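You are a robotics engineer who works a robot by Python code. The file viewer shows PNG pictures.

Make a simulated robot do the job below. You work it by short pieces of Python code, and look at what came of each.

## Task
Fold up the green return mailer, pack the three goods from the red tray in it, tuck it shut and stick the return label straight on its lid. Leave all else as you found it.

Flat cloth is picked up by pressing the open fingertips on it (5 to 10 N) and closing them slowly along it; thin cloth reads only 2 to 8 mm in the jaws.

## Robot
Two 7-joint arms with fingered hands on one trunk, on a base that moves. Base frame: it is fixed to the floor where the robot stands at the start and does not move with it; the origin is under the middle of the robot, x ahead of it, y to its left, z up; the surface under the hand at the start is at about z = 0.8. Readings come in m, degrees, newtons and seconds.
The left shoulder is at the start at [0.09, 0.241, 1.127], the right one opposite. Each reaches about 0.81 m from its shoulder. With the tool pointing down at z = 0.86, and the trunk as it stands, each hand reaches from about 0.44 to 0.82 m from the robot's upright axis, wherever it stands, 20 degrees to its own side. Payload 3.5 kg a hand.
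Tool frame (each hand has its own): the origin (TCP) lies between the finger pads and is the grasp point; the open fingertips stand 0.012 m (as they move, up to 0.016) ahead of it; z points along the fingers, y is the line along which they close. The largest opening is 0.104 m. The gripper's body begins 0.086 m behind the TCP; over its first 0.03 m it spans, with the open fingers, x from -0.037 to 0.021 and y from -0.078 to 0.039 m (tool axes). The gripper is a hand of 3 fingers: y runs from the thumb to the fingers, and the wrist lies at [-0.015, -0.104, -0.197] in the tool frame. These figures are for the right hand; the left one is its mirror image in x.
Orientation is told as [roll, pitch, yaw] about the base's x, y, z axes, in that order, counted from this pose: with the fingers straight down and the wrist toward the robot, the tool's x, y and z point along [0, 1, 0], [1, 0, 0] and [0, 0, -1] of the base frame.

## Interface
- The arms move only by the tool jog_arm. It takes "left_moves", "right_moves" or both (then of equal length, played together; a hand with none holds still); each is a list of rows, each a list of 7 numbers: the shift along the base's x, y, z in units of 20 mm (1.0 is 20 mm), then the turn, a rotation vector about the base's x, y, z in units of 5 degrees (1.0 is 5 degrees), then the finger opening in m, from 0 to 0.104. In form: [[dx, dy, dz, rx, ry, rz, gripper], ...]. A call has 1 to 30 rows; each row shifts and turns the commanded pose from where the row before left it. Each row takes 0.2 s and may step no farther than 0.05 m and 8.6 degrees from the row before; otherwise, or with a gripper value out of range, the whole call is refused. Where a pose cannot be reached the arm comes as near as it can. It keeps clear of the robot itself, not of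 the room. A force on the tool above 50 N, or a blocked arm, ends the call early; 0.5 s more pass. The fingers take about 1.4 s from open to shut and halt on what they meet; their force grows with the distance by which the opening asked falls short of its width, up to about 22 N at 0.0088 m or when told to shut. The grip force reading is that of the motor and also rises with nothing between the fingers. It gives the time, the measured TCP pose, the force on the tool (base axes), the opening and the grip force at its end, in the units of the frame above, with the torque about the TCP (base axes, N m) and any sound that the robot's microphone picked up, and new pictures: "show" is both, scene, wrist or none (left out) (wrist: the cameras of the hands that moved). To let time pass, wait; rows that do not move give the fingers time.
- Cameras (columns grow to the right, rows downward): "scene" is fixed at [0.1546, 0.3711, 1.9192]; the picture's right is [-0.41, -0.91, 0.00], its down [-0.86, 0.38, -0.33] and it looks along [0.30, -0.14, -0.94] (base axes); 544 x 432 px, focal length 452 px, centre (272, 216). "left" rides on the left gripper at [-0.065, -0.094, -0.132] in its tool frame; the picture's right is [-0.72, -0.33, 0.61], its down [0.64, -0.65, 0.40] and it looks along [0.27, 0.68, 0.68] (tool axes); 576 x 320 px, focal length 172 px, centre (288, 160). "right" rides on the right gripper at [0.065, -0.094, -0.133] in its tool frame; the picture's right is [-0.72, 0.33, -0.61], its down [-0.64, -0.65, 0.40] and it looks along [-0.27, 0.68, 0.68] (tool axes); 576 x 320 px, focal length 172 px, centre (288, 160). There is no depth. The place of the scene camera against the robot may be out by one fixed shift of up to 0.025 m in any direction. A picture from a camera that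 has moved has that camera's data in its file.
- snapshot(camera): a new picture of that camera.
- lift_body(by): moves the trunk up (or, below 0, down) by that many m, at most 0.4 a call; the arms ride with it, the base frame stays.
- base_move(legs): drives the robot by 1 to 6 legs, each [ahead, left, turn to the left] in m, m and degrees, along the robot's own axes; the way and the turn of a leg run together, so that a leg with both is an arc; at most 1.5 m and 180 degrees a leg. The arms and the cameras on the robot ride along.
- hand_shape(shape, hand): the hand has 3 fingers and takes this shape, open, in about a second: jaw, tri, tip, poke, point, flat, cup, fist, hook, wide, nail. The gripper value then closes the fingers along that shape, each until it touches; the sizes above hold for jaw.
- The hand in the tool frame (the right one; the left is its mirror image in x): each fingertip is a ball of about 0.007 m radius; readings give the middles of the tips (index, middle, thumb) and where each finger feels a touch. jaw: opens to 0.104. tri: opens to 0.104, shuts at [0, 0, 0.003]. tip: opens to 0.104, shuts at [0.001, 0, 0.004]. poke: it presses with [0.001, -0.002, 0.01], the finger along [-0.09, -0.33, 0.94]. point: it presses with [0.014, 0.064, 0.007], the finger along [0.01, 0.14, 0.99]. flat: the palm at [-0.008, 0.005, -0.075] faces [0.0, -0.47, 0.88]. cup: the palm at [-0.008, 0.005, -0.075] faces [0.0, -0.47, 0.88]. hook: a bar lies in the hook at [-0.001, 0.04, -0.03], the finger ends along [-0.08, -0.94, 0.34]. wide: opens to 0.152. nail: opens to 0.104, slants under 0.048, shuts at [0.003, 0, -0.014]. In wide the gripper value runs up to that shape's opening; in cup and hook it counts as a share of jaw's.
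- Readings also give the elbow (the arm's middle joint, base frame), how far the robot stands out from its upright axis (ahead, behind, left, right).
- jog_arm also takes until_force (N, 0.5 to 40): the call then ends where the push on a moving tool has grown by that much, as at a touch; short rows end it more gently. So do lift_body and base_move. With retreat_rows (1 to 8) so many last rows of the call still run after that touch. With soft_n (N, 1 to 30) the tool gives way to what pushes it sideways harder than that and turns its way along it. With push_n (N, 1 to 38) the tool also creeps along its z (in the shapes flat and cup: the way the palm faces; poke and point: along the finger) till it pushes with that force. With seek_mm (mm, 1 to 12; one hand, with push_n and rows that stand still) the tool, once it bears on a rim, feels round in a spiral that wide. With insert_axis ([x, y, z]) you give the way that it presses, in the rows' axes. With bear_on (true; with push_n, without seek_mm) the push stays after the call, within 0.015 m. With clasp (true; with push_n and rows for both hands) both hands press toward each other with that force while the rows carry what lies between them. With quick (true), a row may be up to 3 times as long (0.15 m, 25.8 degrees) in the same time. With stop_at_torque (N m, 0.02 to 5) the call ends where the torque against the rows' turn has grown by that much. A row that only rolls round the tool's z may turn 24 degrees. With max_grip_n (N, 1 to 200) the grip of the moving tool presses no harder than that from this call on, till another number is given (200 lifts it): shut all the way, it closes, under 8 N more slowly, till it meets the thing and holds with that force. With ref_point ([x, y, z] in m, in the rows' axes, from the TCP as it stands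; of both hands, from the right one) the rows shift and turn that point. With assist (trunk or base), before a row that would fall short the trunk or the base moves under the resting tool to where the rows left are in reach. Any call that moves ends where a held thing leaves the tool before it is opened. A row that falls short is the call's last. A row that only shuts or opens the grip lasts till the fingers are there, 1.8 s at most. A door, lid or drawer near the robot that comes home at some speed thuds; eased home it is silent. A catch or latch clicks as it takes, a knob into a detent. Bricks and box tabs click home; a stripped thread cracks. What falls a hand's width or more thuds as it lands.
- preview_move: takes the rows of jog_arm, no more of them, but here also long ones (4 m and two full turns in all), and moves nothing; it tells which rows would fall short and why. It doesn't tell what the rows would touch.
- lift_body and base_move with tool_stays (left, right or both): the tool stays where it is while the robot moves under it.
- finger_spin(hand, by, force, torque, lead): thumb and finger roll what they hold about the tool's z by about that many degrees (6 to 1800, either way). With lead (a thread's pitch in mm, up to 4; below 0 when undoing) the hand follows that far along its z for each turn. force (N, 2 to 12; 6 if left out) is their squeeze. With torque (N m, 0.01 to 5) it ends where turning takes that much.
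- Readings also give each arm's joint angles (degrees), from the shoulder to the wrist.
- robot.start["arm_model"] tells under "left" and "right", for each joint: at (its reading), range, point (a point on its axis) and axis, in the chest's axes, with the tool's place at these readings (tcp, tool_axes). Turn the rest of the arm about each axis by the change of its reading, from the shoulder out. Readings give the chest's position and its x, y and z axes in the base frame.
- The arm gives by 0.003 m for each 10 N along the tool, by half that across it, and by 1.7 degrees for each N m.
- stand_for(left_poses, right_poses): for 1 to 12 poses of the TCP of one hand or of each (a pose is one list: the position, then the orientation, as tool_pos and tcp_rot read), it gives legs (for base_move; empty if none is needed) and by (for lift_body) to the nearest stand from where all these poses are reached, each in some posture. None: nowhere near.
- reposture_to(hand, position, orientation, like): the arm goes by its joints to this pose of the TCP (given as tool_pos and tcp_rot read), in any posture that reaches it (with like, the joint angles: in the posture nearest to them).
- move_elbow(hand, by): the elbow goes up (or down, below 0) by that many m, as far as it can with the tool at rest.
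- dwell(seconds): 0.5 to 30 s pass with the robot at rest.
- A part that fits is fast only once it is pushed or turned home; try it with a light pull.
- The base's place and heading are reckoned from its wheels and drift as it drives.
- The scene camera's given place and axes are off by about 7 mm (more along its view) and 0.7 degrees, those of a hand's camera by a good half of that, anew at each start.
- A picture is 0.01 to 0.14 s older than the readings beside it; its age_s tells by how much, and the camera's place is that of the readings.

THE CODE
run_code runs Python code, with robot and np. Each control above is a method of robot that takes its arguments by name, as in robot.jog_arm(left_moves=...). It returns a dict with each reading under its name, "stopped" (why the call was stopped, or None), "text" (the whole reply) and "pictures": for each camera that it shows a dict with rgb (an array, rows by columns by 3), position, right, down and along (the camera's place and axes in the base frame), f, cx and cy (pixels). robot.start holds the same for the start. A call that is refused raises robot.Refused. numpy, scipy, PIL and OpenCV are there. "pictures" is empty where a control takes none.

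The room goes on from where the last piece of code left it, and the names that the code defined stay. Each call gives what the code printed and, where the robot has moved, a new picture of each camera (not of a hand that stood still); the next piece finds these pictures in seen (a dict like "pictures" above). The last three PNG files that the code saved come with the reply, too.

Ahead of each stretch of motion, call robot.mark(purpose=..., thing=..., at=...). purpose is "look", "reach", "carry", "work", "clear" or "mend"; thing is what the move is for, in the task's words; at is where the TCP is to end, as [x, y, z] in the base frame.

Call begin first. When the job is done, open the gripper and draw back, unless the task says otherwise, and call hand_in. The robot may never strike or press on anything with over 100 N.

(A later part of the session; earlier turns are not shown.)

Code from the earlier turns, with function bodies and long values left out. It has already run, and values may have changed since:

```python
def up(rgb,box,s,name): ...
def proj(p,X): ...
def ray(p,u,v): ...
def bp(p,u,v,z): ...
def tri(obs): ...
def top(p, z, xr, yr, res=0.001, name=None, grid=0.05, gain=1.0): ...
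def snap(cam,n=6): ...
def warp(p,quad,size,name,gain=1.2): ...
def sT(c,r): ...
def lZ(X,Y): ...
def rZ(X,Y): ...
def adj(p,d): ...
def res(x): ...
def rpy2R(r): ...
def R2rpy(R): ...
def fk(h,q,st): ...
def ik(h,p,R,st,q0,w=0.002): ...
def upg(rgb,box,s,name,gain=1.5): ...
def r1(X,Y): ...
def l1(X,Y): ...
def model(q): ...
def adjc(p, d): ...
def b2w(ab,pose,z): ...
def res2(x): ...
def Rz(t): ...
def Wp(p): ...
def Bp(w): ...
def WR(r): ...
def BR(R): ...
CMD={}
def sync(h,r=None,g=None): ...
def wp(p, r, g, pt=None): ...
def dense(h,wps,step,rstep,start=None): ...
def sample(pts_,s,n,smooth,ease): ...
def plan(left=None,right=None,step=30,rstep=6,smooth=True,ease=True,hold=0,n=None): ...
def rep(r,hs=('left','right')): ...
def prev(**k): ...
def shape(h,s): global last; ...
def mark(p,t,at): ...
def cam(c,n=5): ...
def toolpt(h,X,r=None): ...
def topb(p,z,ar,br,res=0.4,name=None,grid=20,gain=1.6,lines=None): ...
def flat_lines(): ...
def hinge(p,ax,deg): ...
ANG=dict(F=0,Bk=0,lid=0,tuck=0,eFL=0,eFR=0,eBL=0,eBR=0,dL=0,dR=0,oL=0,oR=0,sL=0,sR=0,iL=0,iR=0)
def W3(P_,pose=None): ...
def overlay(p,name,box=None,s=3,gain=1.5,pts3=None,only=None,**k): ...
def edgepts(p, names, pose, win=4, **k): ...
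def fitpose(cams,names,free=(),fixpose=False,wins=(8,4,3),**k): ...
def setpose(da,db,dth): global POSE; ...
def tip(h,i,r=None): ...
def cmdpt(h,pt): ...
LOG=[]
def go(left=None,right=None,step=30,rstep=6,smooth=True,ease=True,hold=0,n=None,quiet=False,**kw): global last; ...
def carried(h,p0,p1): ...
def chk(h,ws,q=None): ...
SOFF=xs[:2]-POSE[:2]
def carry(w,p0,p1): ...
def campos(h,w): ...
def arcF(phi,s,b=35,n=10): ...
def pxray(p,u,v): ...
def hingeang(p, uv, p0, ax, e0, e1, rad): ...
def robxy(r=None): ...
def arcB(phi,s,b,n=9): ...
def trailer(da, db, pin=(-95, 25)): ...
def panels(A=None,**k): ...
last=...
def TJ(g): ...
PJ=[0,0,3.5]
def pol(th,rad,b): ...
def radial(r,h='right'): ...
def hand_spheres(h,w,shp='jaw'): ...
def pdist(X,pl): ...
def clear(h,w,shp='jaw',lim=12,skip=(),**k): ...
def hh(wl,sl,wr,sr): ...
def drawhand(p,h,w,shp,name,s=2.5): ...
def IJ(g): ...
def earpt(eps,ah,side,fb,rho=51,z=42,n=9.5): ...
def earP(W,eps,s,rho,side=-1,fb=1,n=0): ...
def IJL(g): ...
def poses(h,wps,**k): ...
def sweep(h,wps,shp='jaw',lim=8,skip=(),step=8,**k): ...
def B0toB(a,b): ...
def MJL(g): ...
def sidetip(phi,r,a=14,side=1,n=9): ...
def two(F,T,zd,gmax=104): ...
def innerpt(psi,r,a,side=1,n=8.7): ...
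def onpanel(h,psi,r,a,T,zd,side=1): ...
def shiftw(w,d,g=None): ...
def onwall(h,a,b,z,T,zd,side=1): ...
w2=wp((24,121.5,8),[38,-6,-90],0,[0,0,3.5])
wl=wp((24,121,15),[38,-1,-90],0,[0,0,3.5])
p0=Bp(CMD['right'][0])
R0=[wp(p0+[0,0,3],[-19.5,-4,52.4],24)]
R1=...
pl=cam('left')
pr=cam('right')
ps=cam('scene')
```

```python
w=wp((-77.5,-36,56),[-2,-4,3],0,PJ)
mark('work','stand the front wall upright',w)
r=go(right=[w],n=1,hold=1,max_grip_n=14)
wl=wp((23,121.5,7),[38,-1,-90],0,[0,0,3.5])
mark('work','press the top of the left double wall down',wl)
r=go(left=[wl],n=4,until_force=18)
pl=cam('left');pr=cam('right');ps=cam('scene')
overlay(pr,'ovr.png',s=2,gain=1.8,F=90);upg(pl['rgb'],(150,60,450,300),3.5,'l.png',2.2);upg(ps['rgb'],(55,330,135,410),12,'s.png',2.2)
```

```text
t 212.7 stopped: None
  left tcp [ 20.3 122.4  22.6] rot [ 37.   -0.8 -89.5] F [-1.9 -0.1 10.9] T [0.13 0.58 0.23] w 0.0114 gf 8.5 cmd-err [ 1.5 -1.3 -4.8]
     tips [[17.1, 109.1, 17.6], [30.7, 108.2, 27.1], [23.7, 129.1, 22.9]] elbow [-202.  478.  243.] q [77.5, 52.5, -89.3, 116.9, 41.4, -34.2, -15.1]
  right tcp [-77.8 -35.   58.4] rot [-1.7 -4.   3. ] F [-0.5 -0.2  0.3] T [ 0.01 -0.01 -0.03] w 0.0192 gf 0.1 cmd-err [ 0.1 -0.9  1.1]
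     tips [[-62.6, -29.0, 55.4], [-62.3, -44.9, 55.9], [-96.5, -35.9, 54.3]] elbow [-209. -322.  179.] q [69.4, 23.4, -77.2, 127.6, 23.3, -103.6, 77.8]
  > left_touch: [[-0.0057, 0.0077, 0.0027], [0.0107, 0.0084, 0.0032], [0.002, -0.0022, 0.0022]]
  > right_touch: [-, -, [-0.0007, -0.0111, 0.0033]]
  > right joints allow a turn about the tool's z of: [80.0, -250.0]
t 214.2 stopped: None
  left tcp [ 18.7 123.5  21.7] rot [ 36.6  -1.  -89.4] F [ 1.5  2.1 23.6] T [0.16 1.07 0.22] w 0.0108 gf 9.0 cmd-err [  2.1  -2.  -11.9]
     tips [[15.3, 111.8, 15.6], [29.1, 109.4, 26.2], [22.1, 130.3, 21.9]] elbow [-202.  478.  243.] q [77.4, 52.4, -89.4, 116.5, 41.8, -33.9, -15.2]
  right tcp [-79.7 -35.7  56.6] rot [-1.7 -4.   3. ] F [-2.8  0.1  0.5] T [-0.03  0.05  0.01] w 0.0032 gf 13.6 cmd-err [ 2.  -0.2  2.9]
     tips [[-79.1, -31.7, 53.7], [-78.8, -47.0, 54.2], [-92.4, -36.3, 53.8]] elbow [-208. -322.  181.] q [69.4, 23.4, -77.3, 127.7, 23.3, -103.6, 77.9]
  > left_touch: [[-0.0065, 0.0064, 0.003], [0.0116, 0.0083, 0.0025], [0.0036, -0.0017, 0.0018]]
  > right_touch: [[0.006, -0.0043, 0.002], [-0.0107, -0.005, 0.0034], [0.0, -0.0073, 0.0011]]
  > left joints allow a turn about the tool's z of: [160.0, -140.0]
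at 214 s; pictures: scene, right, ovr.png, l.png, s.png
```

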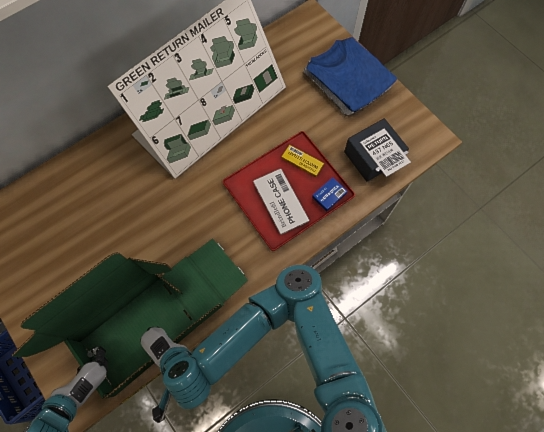

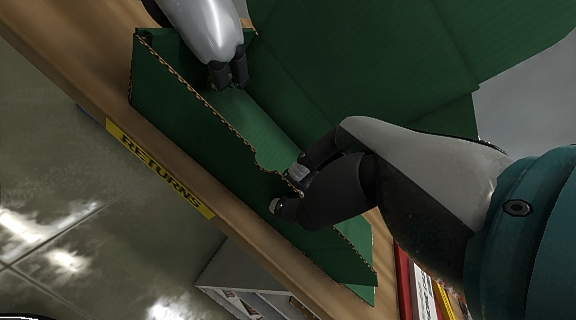

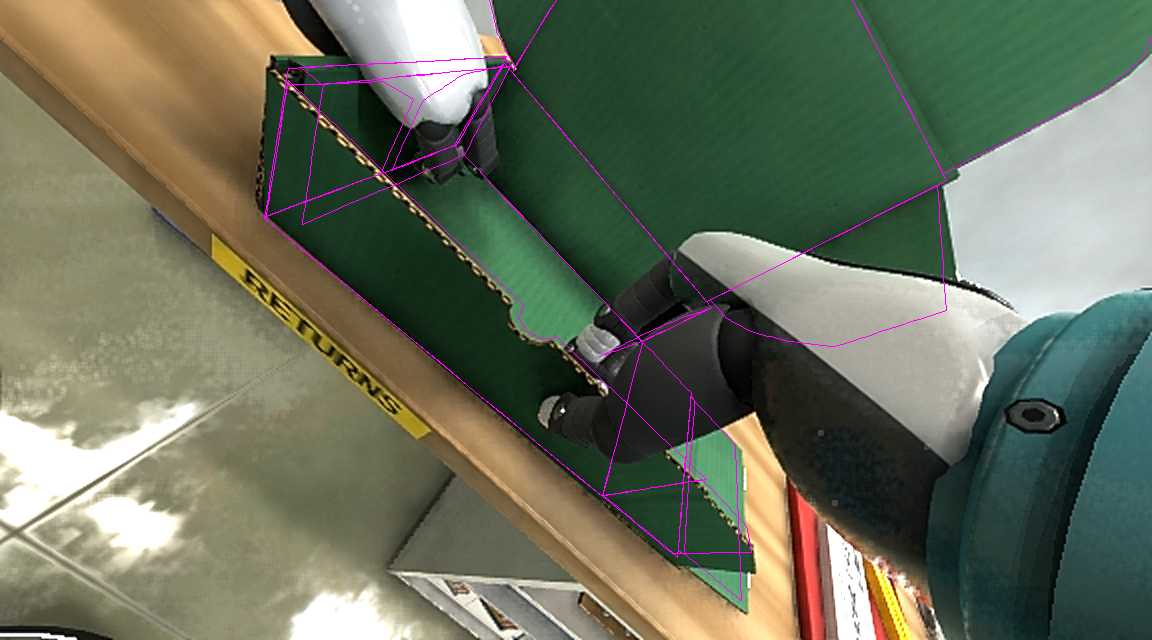

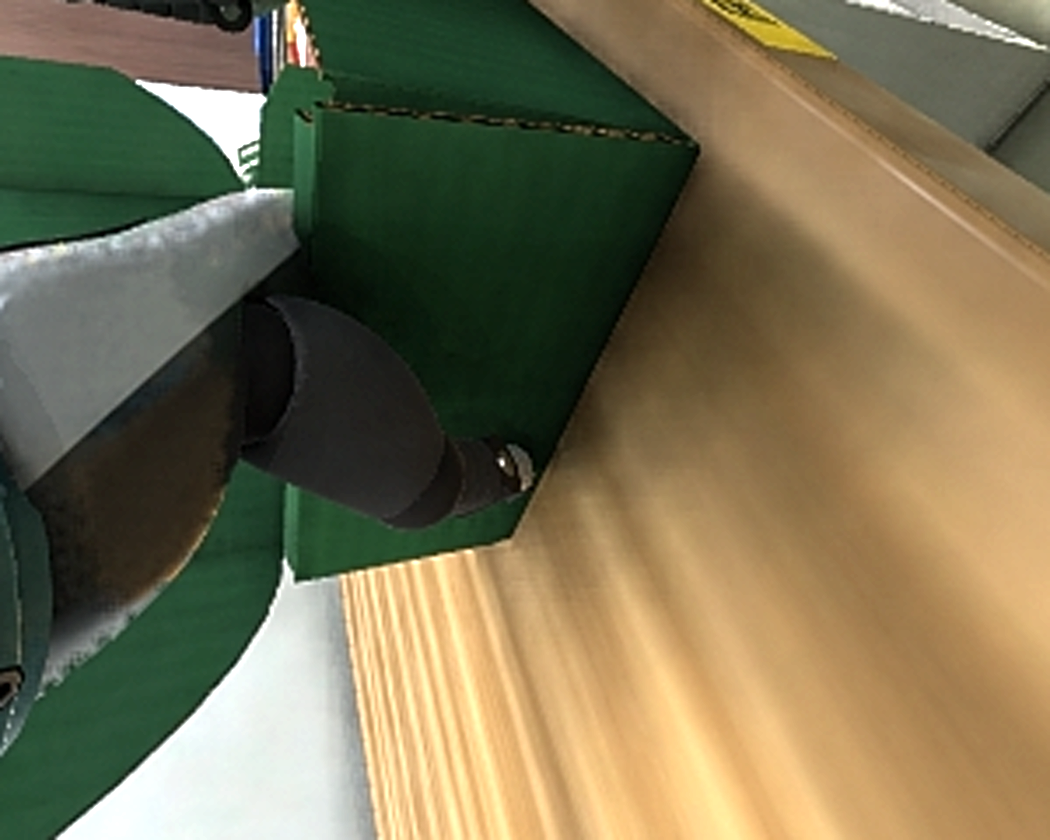

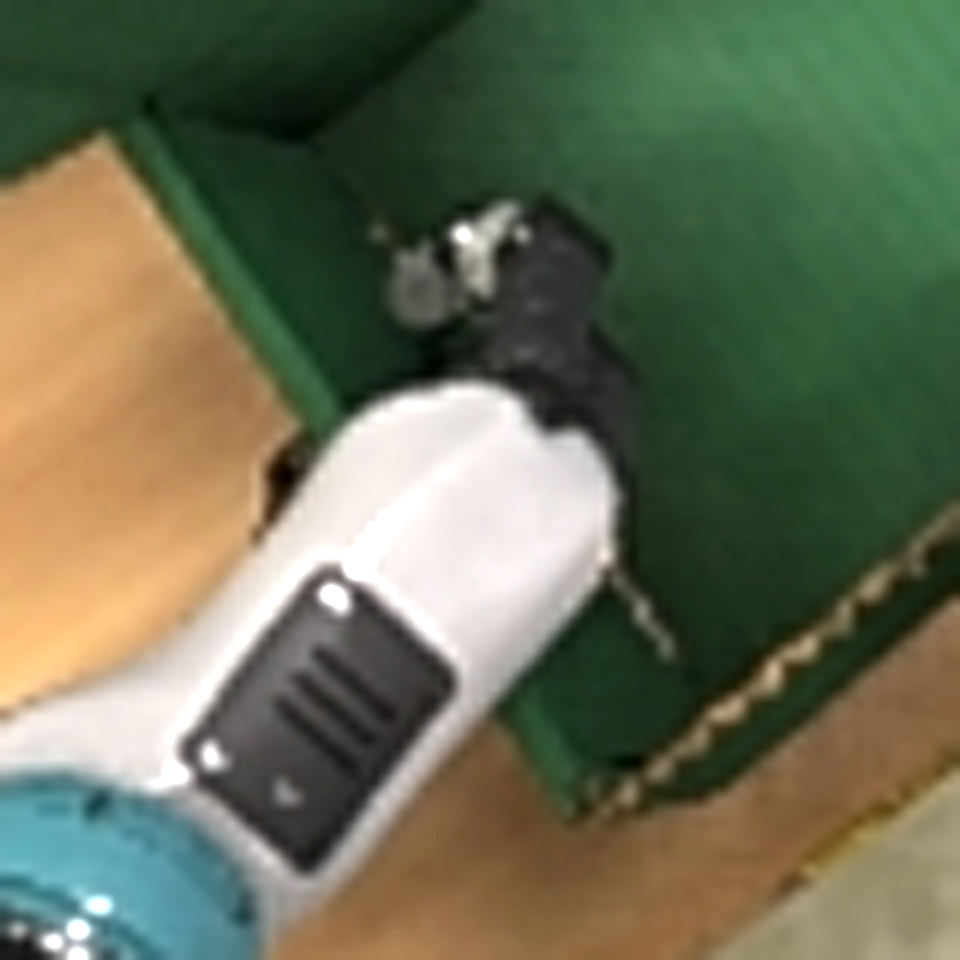

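```python
w=shiftw(CMD['right'],(9,0,0))
mark('work','stand the front wall upright',w)
r=go(right=[w],n=4,hold=1)
pl=cam('left');pr=cam('right');ps=cam('scene')
overlay(pr,'ovr.png',s=2,gain=1.8,F=90);upg(pl['rgb'],(150,60,450,300),3.5,'l.png',2.2);upg(ps['rgb'],(55,330,135,410),12,'s.png',2.2)
```

```text
t 215.3 stopped: None
  left tcp [ 18.4 123.   21.2] rot [ 36.5  -0.8 -89.3] F [ 0.7  2.3 23. ] T [0.21 1.09 0.37] w 0.0104 gf 9.2 cmd-err [  2.4  -1.4 -11.4]
     tips [[15.0, 111.3, 15.1], [28.9, 108.9, 25.7], [22.0, 131.0, 20.8]] elbow [-202.  478.  243.] q [77.5, 52.4, -89.4, 116.4, 41.9, -34.2, -15.1]
  right tcp [-73.1 -35.7  59.1] rot [-1.8 -3.8  2.9] F [-6.  -1.2  1.1] T [-0.02  0.06 -0.02] w 0.0001 gf 14.4 cmd-err [ 4.4 -0.2  0.4]
     tips [[-73.4, -30.5, 56.9], [-74.3, -47.3, 56.3], [-86.9, -36.1, 54.4]] elbow [-203. -319.  184.] q [69.7, 23.3, -76.6, 126.1, 24.0, -102.5, 76.8]
  > left_touch: [[-0.0058, 0.0067, 0.0028], [0.0107, 0.0073, 0.0027], [0.0026, -0.0022, 0.0019]]
  > right_touch: [[0.0052, -0.0053, 0.002], [-0.011, -0.0056, 0.0018], [0.0002, -0.0089, 0.003]]
  > right joints allow a turn about the tool's z of: [80.0, -250.0]
at 215 s; pictures: scene, right, ovr.png, l.png, s.png
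```

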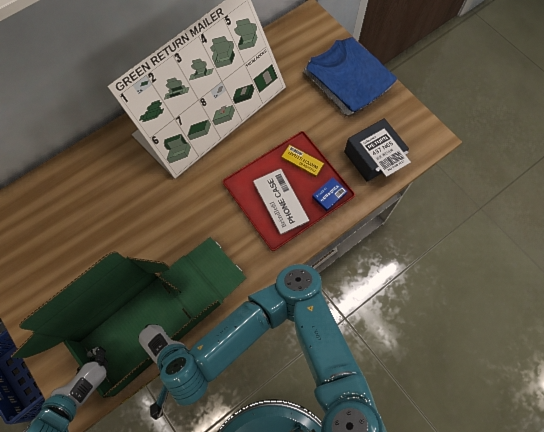

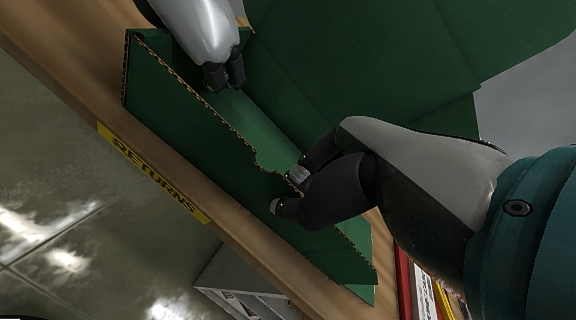

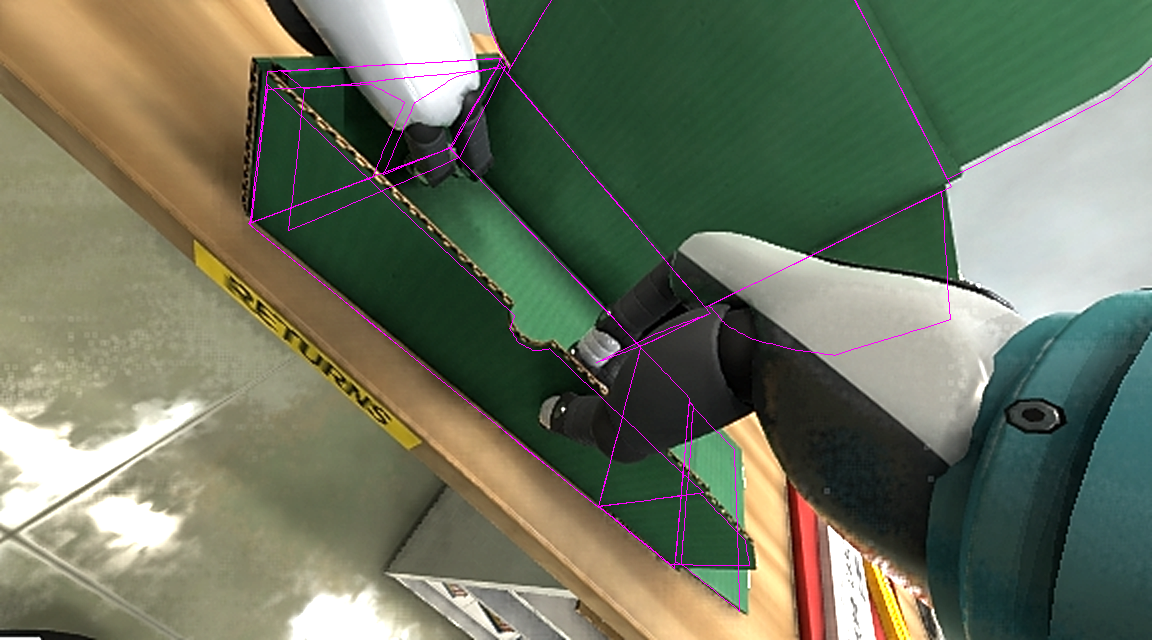

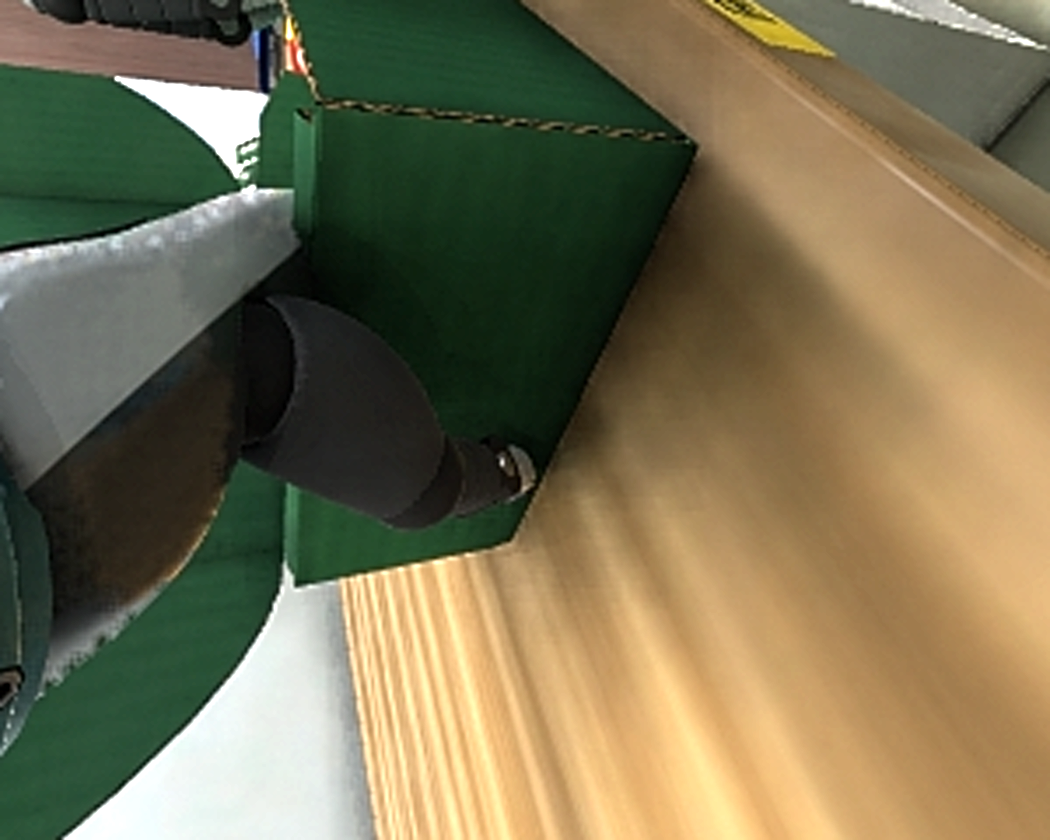

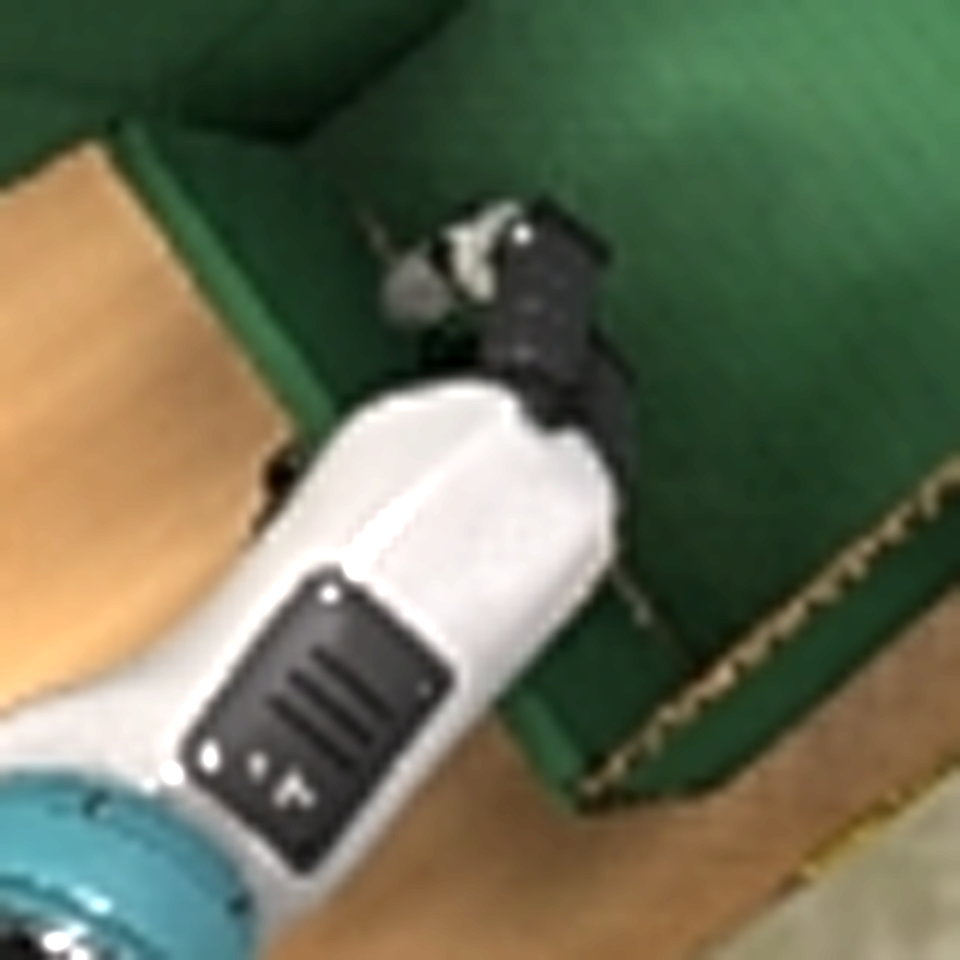

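```python
ks=set()
for r_ in LOG: ks|=set(r_.keys())
print(ks)
print([ (r_['clock'],l) for r_ in LOG for l in r_['text'].split('\n') if any(s in l.lower() for s in('sound','click','heard','thud'))])
print(last['text'])
ps=cam('scene',20);pr=cam('right',20)
upg(ps['rgb'],(70,335,125,395),16,'s.png',3.0)
upg(pr['rgb'],(115,15,265,125),7,'r.png',2.6)
```

```text
{'left_gripper_force', 'left_touch', 'robot x, y, heading', 'pictures', 'left_gripper_width', 'right_fingertips', 'chest position', 'right_torque', 'left_contact_force', 'stopped', 'stands out', 'text', 'left_torque', 'right_shape', 'left_still pressing with', 'right_mean force', "left joints allow a turn about the tool's z of", 'left_tcp_rot', 'left_joint angles', 'stopped in row 6 (left hand)', 'left_elbow', "right joints allow a turn about the tool's z of", 'right_contact_force', 'left_mean force', 'right_gripper_force', 'left_fingertips', 'right_tcp_rot', 'left_shape', 'right_joint angles', 'right_still pressing with', 'right_gripper_width', 'right_touch', 'left_tool_pos', 'stopped in row 5 (left hand)', 'right_tool_pos', 'chest axes', 'right_elbow', 'trunk travel left (down, up)', 'clock'}
[]
clock: 215.3
left_tool_pos: [0.3696, 0.7447, 0.8207]
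left_tcp_rot: [36.5, -0.8, -70.7]
left_contact_force: [-0.1, 2.4, 23.0]
left_torque: [-0.15, 1.1, 0.37]
left_gripper_width: 0.0104
left_gripper_force: 9.2
left_shape: jaw
left_fingertips: [[-0.0066, 0.0116, 0.0029], [0.0108, 0.0143, 0.0027], [0.0028, -0.008, 0.0024]]
left_touch: [[-0.0058, 0.0067, 0.0028], [0.0107, 0.0073, 0.0027], [0.0026, -0.0022, 0.0019]]
left_joint angles: [77.5, 52.4, -89.4, 116.4, 41.9, -34.2, -15.1]
left_elbow: [0.0477, 1.0105, 1.0421]
right_tool_pos: [0.3334, 0.5651, 0.8586]
right_tcp_rot: [-1.8, -3.8, 21.5]
right_contact_force: [-5.3, -3.1, 1.1]
right_torque: [-0.04, 0.05, -0.02]
right_gripper_width: 0.0001
right_gripper_force: 14.4
right_shape: jaw
right_fingertips: [[0.0053, -0.0002, 0.002], [-0.0114, -0.002, 0.003], [0.0004, -0.0141, 0.0038]]
right_touch: [[0.0052, -0.0053, 0.002], [-0.011, -0.0056, 0.0018], [0.0002, -0.0089, 0.003]]
right_joint angles: [69.7, 23.3, -76.6, 126.1, 24.0, -102.5, 76.8]
right_elbow: [0.3004, 0.2554, 0.9836]
right joints allow a turn about the tool's z of: [80.0, -250.0]
trunk travel left (down, up): [-0.223, 0.531]
robot x, y, heading: [-0.1116, 0.4979, 13.8]
stands out: [0.552, 0.24, 0.523, 0.397]
chest position: [-0.0454, 0.5099, 1.1309]
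chest axes: [[0.952, 0.2365, -0.1944], [-0.2411, 0.9705, 0.0004], [0.1887, 0.0465, 0.9809]]
at 215 s; pictures: s.png, r.png
```

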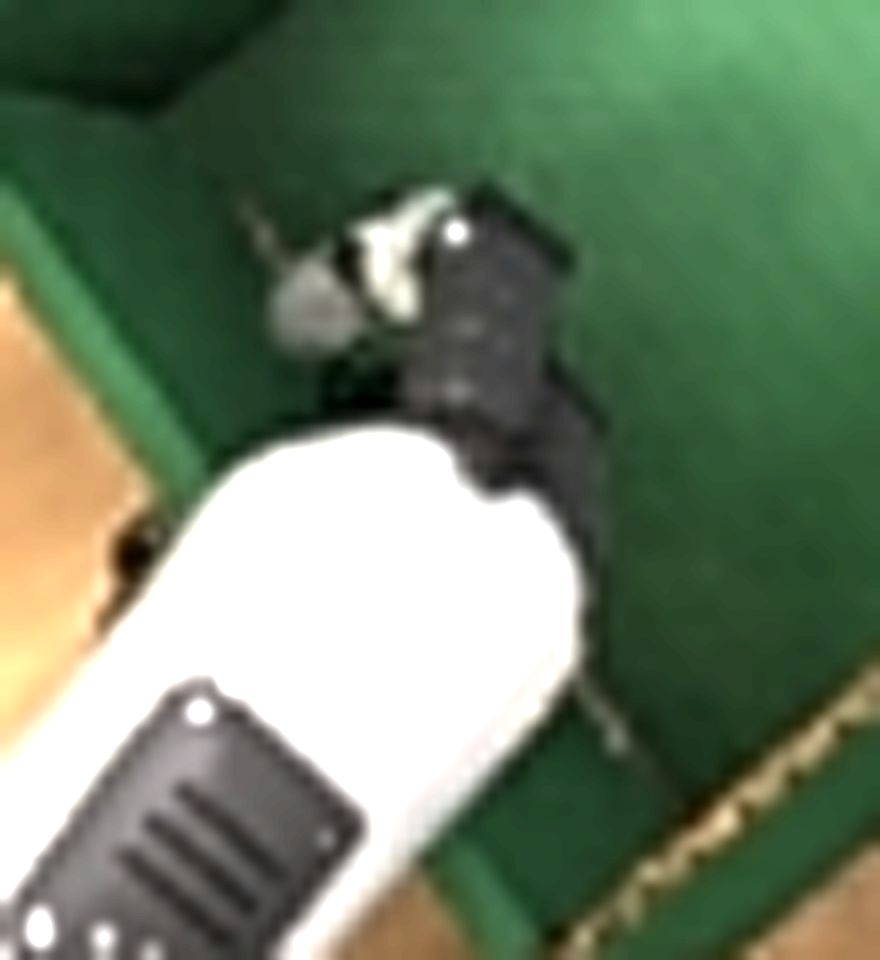

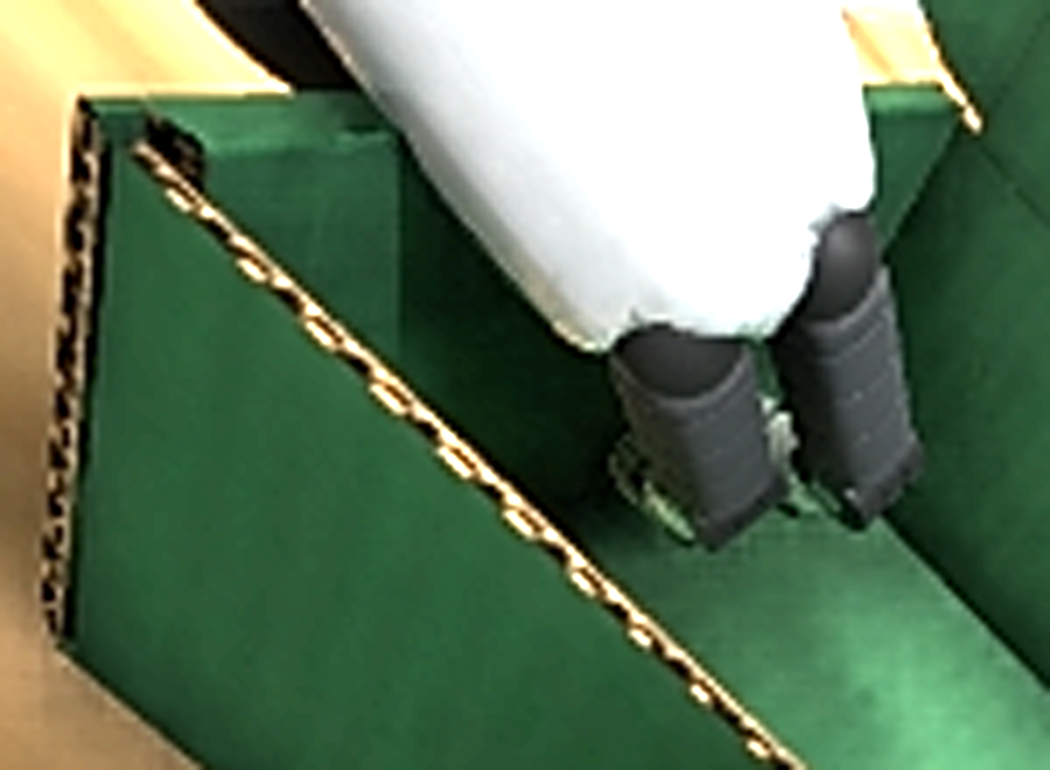

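```python
wl=wp((22,119,33),[36,-1,-90],36,[0,0,3.5])
mark('work','check that the left tabs hold',wl)
r=go(left=[wp((23,121,22),[38,-1,-90],0,[0,0,3.5])],n=2,quiet=True);print([l for l in r['text'].split('\n') if not l.startswith(('left_','right_','clock','chest','trunk','robot','stands','left j','right j'))])
r=go(left=[wl],n=3,hold=3)
pl=cam('left');pr=cam('right',12);ps=cam('scene',12)
upg(ps['rgb'],(70,335,125,395),16,'s.png',3.0)
upg(pr['rgb'],(115,15,265,125),7,'r.png',2.6);upg(pl['rgb'],(150,60,450,300),3.5,'l.png',2.2)
```

```text
[]
t 218.4 stopped: None
  left tcp [ 18.2 120.5  37.5] rot [ 35.9  -1.  -89.8] F [-0.3 -0.8  0.2] T [-0.02  0.02  0.02] w 0.0371 gf 0.0 cmd-err [ 1.7 -1.5 -1.7]
     tips [[15.9, 96.3, 31.0], [29.3, 95.8, 41.8], [20.1, 147.6, 34.1]] elbow [-197.  480.  254.] q [80.1, 53.0, -89.3, 117.8, 46.2, -35.3, -16.9]
  right tcp [-69.  -34.1  57.8] rot [-1.7 -4.   2.9] F [-0.6  1.8 -1. ] T [ 0.01 -0.    0.07] w 0.0001 gf 13.8 cmd-err [ 0.2 -1.8  1.7]
     tips [[-68.8, -28.5, 54.7], [-67.6, -46.0, 54.9], [-80.6, -35.3, 54.8]] elbow [-203. -319.  184.] q [69.8, 23.3, -76.6, 125.9, 23.7, -102.3, 76.8]
  > left_mean force: [0.18, -0.84, 0.4]
  > left_touch: [[-0.0077, 0.0183, 0.0047], -, -]
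  > right_mean force: [-0.17, 0.37, 0.07]
  > right_touch: [[0.0049, -0.0046, 0.0034], [-0.0127, -0.004, 0.0035], [-0.0005, -0.0079, 0.002]]
  > left joints allow a turn about the tool's z of: [200.0, -140.0]
at 218 s; pictures: scene, right, left, s.png, r.png, l.png
```

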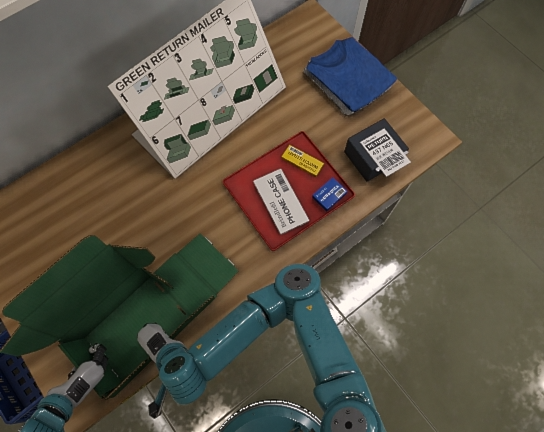

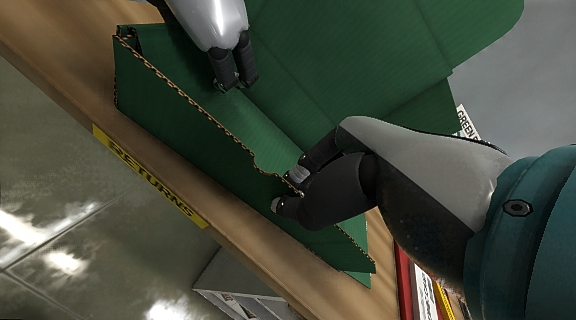

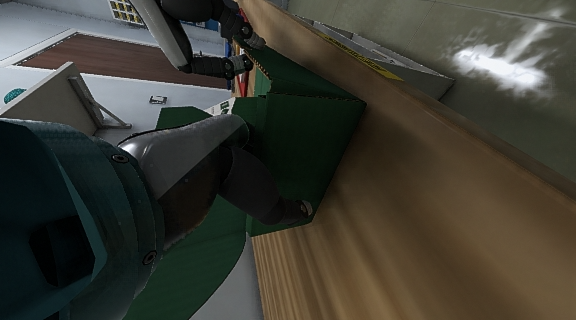

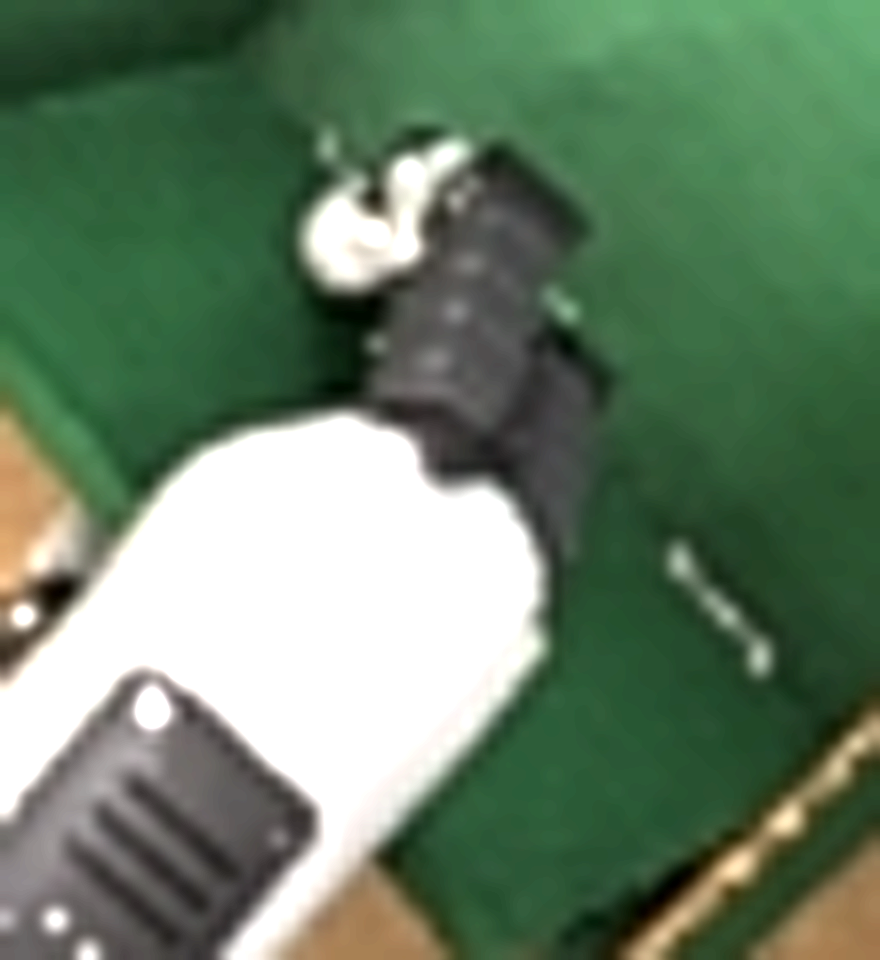

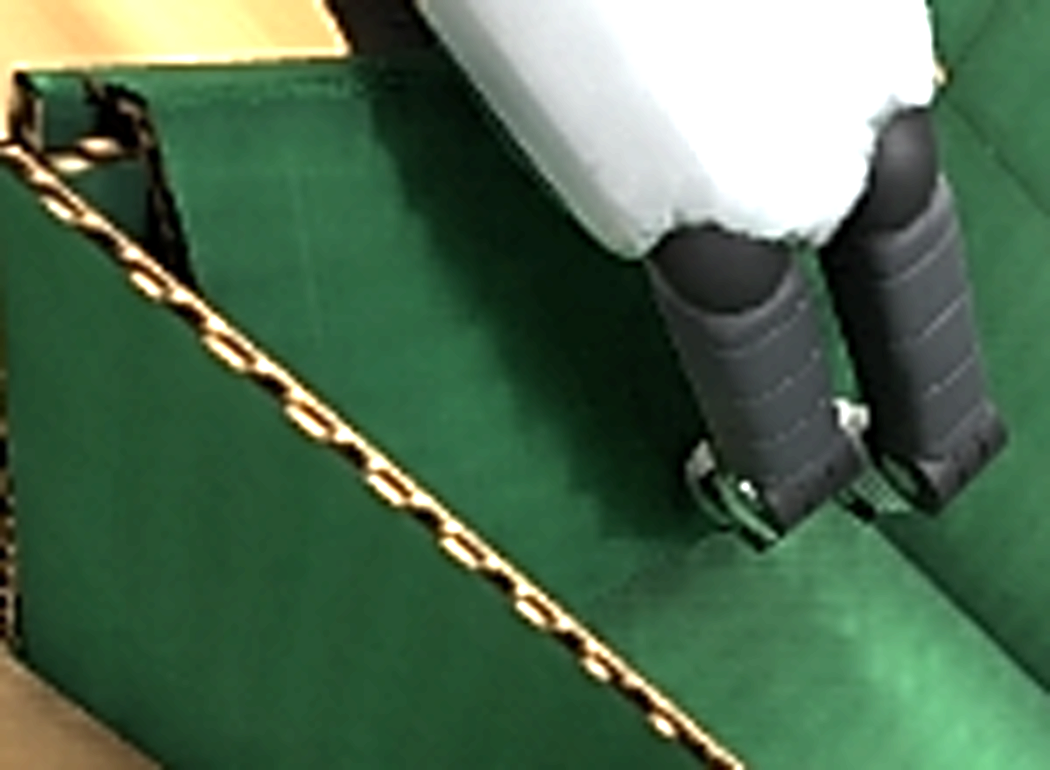

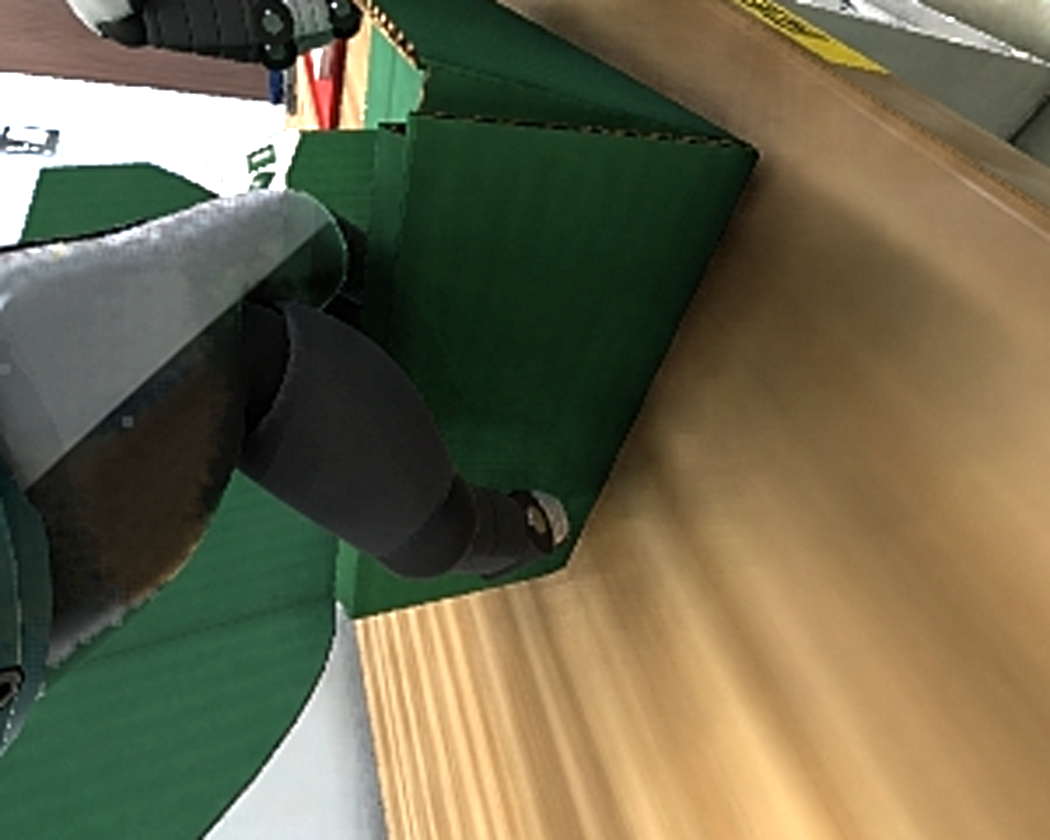

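```python
ANG.update(eBR=76,sL=75,iL=85,oL=89)
x=fitpose([ps],['lid','tuck','dL','dR','Bk','iR','oR'],free=('Bk',),fixpose=False,wins=(14,8,4,3),Bk=79)
POSE=np.r_[x[:2]-SOFF,x[2]];ANG.update(Bk=float(x[3]),F=85)
overlay(ps,'ov.png',box=(0,220,260,432),s=4);overlay(pr,'ovr.png',s=2,gain=1.8);overlay(pl,'ovl.png',s=2,gain=1.8)
rep(last)
```

```text
n [101] rms 0.64 shift [10.   7.4] turn 3.66 {'Bk': np.float64(82.4)}
t 218.4 stopped: None
  left tcp [ 14.5 111.4  37.5] rot [ 35.9  -1.  -93.4] F [-0.3 -0.7  0.2] T [-0.01  0.02  0.02] w 0.0371 gf 0.0 cmd-err [ 1.6 -1.6 -1.7]
     tips [[10.7, 87.3, 31.0], [24.0, 86.0, 41.8], [18.1, 138.2, 34.1]] elbow [-177.  483.  254.] q [80.1, 53.0, -89.3, 117.8, 46.2, -35.3, -16.9]
  right tcp [-82.4 -37.4  57.8] rot [-1.7 -4.  -0.7] F [-0.5  1.8 -1. ] T [ 0.01 -0.    0.07] w 0.0001 gf 13.8 cmd-err [ 0.1 -1.8  1.7]
     tips [[-81.8, -31.8, 54.7], [-81.8, -49.3, 54.9], [-94.0, -37.8, 54.8]] elbow [-234. -313.  184.] q [69.8, 23.3, -76.6, 125.9, 23.7, -102.3, 76.8]
  > left_mean force: [0.18, -0.84, 0.4]
  > left_touch: [[-0.0077, 0.0183, 0.0047], -, -]
  > right_mean force: [-0.17, 0.37, 0.07]
  > right_touch: [[0.0049, -0.0046, 0.0034], [-0.0127, -0.004, 0.0035], [-0.0005, -0.0079, 0.002]]
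  > left joints allow a turn about the tool's z of: [200.0, -140.0]
at 218 s; pictures: ov.png, ovr.png, ovl.png
```

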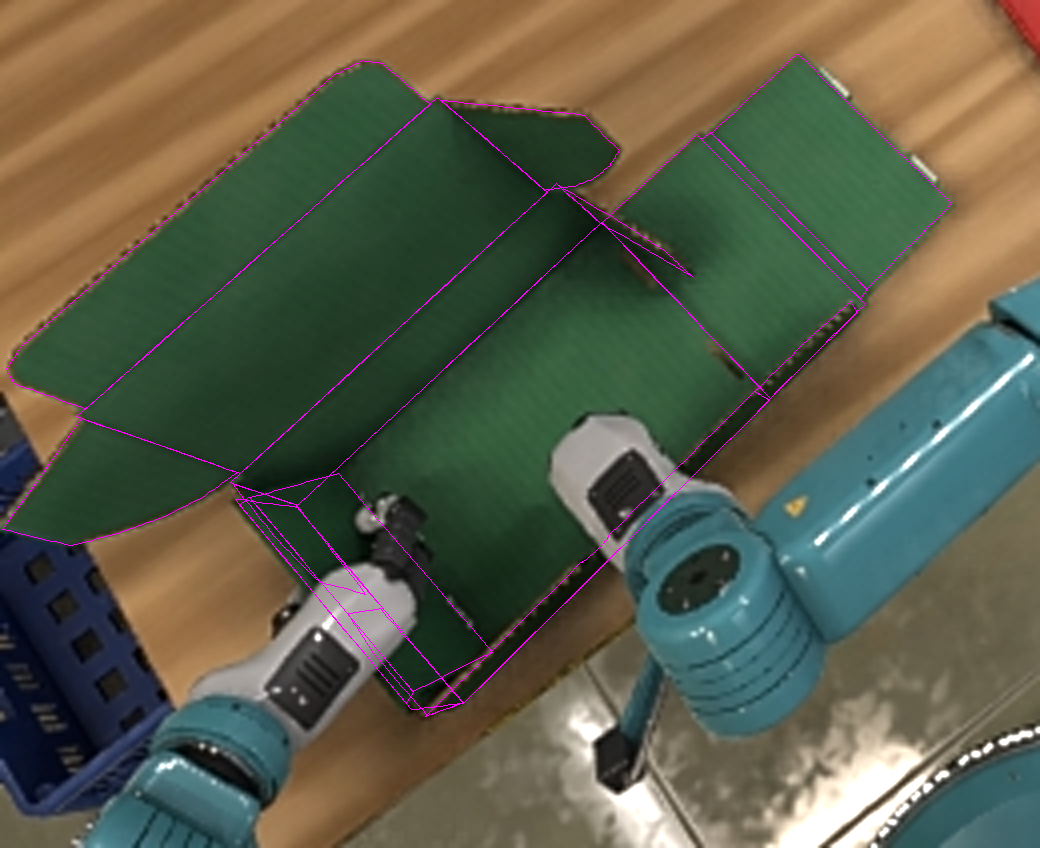

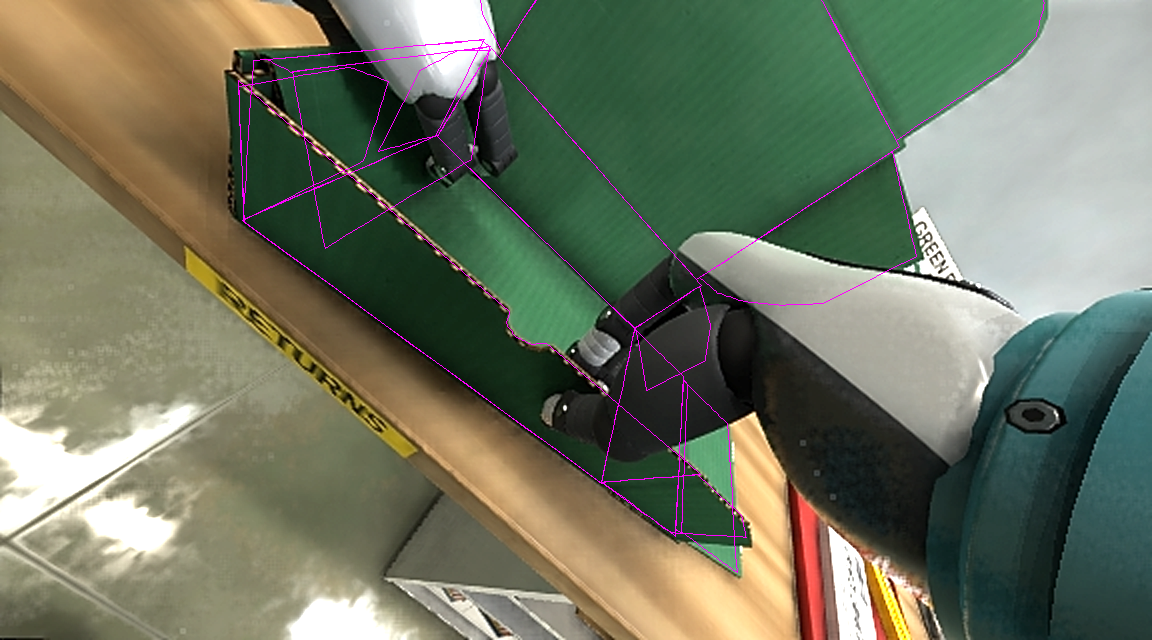

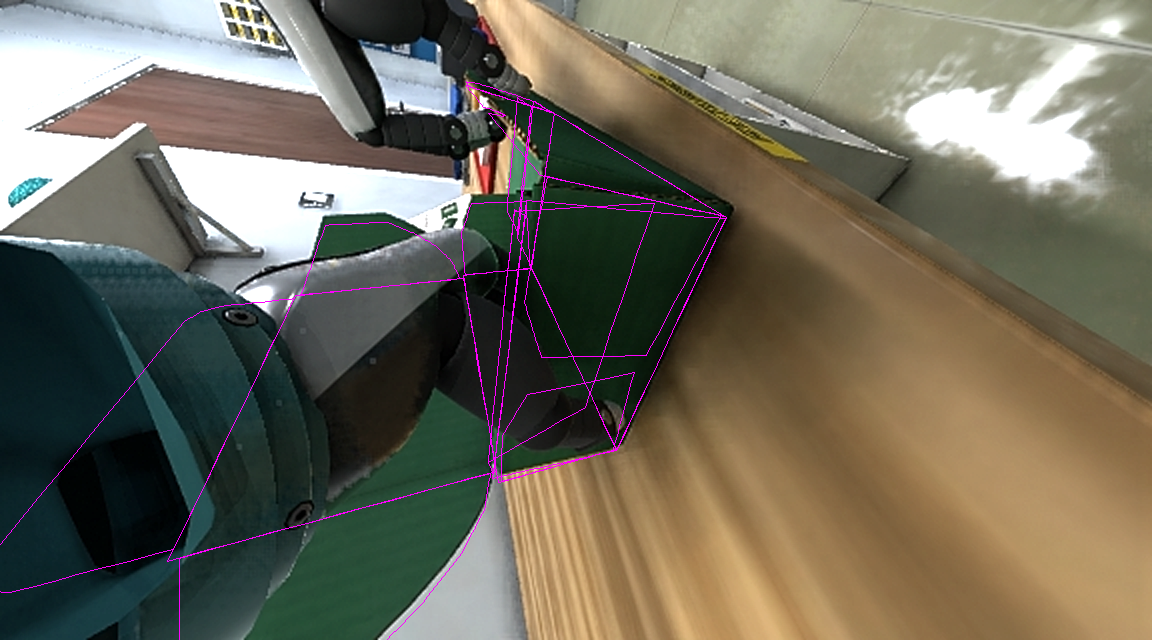

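```python
def snd(r): return [l for l in r['text'].split('\n') if not l.startswith(('left_','right_','clock','chest','trunk','robot','stands','left j','right j'))]
sync('left',last,0.036)
w1=wp((18,119,30),[38,-1,-90],13,[0,0,3.5]);w2=wp((18,119,11),[38,-1,-90],13,[0,0,3.5])
mark('work','press the left inner wall out and its top down',w2)
r=go(left=[w1],n=3,max_grip_n=5,quiet=None)
r=go(left=[w2],n=5,until_force=15,quiet=None)
sync('right',last,0.0)
w=wp((-72,-38,54.5),[-2,-4,0],0,PJ)
mark('work','stand the front wall upright',w)
r=go(right=[w],n=3,quiet=None,max_grip_n=14)
w3=[CMD['left'][0],CMD['left'][1],0.0]
mark('work','squeeze the left double wall so the tabs drop in',w3)
r=go(left=[w3],n=1,hold=5,max_grip_n=200)
pl=cam('left');pr=cam('right',12);ps=cam('scene',12)
upg(ps['rgb'],(65,335,120,395),16,'s.png',3.0)
upg(pr['rgb'],(105,15,255,125),7,'r.png',2.6);upg(pl['rgb'],(150,60,450,300),3.5,'l.png',2.2)
```

```text
t 219.5 stopped: None
  left tcp [ 15.9 119.3  31.5] rot [ 37.7  -1.  -90. ] F [-0.1 -1.7 -0.1] T [ 0.01  0.02 -0.01] w 0.0301 gf 4.8 cmd-err [-0.1 -0.3  1.3]
     tips [[13.5, 98.8, 24.9], [27.0, 98.1, 36.2], [16.1, 138.2, 28.7]] elbow [-190.  487.  244.] q [76.0, 53.6, -86.7, 119.7, 37.2, -37.7, -10.4]
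  > left_touch: [[-0.0069, 0.0141, 0.0042], -, -]
  > right_touch: [[0.0037, -0.004, 0.0029], [-0.0121, -0.0043, 0.0032], [-0.0006, -0.0072, 0.0022]]
  > left joints allow a turn about the tool's z of: [170.0, -160.0]
t 221.5 stopped: stopped in row 5 (left hand): the force on the tool changed by as much as was asked; the commanded pose now lies on the row's line, as far along as the tool got
  left tcp [ 15.6 119.   21.4] rot [ 37.   -0.8 -89.7] F [-0.2 -2.1  3.6] T [0.09 0.29 0.06] w 0.0181 gf 4.4 cmd-err [ 0.3  0.  -0. ]
     tips [[11.9, 105.8, 15.4], [25.6, 105.2, 25.8], [17.2, 132.4, 19.1]] elbow [-188.  482.  234.] q [74.8, 52.9, -86.8, 118.6, 36.7, -37.5, -10.3]
  > left_touch: [[-0.0054, 0.008, 0.0041], -, [-0.0005, -0.0064, 0.0022]]
  > right_touch: [[0.0041, -0.0044, 0.002], [-0.0104, -0.0046, 0.0024], [0.0, -0.0075, 0.0025]]
  > left joints allow a turn about the tool's z of: [170.0, -150.0]
  > stopped in row 5 (left hand): the force on the tool changed by as much as was asked; the commanded pose now lies on the row's line, as far along as the tool got
t 222.6 stopped: None
  right tcp [-72.9 -38.7  58. ] rot [-2.1 -4.3  0.1] F [-1.9  0.8  0.1] T [0.01 0.01 0.04] w 0.0 gf 13.9 cmd-err [ 0.6  0.9 -0. ]
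     tips [[-71.9, -33.9, 55.3], [-71.5, -52.0, 55.3], [-85.3, -39.2, 54.4]] elbow [-239. -313.  185.] q [70.3, 23.2, -76.4, 124.0, 23.9, -100.4, 75.1]
  > left_touch: [[-0.0067, 0.0071, 0.0027], -, [-0.0004, -0.0076, 0.0019]]
  > right_touch: [[0.0042, -0.0046, 0.0026], [-0.0132, -0.0049, 0.0028], [0.0004, -0.008, 0.0034]]
  > right joints allow a turn about the tool's z of: [20.0, -240.0]
t 224.1 stopped: None
  left tcp [ 15.1 121.8  21.6] rot [ 37.2  -0.2 -89. ] F [0.7 0.5 4.7] T [0.3  0.41 0.35] w 0.0098 gf 22.1 cmd-err [ 0.7 -2.8 -0.2]
     tips [[13.2, 113.6, 15.9], [25.4, 114.0, 27.1], [16.3, 133.2, 20.5]] elbow [-187.  483.  235.] q [74.8, 53.0, -86.6, 118.7, 36.3, -38.5, -9.8]
  right tcp [-72.9 -39.1  58.5] rot [-2.1 -4.3 -0. ] F [-2.3  1.6  0. ] T [0.01 0.02 0.03] w 0.0013 gf 14.0 cmd-err [ 0.7  1.3 -0.5]
     tips [[-71.9, -34.3, 55.8], [-72.9, -51.6, 55.6], [-85.6, -39.2, 55.1]] elbow [-239. -315.  183.] q [70.3, 23.2, -76.4, 124.0, 24.0, -100.5, 75.1]
  > left_mean force: [0.35, 0.8, 4.33]
  > left_touch: [[-0.0049, 0.0031, 0.0016], [0.0101, 0.0035, 0.002], [-0.0003, -0.0059, 0.0025]]
  > right_mean force: [-2.66, 0.01, 0.75]
  > right_touch: [[0.0049, -0.005, 0.0016], [-0.0118, -0.003, 0.0033], [-0.0003, -0.0079, 0.0022]]
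  > left joints allow a turn about the tool's z of: [170.0, -150.0]
at 224 s; pictures: scene, right, left, s.png, r.png, l.png
```

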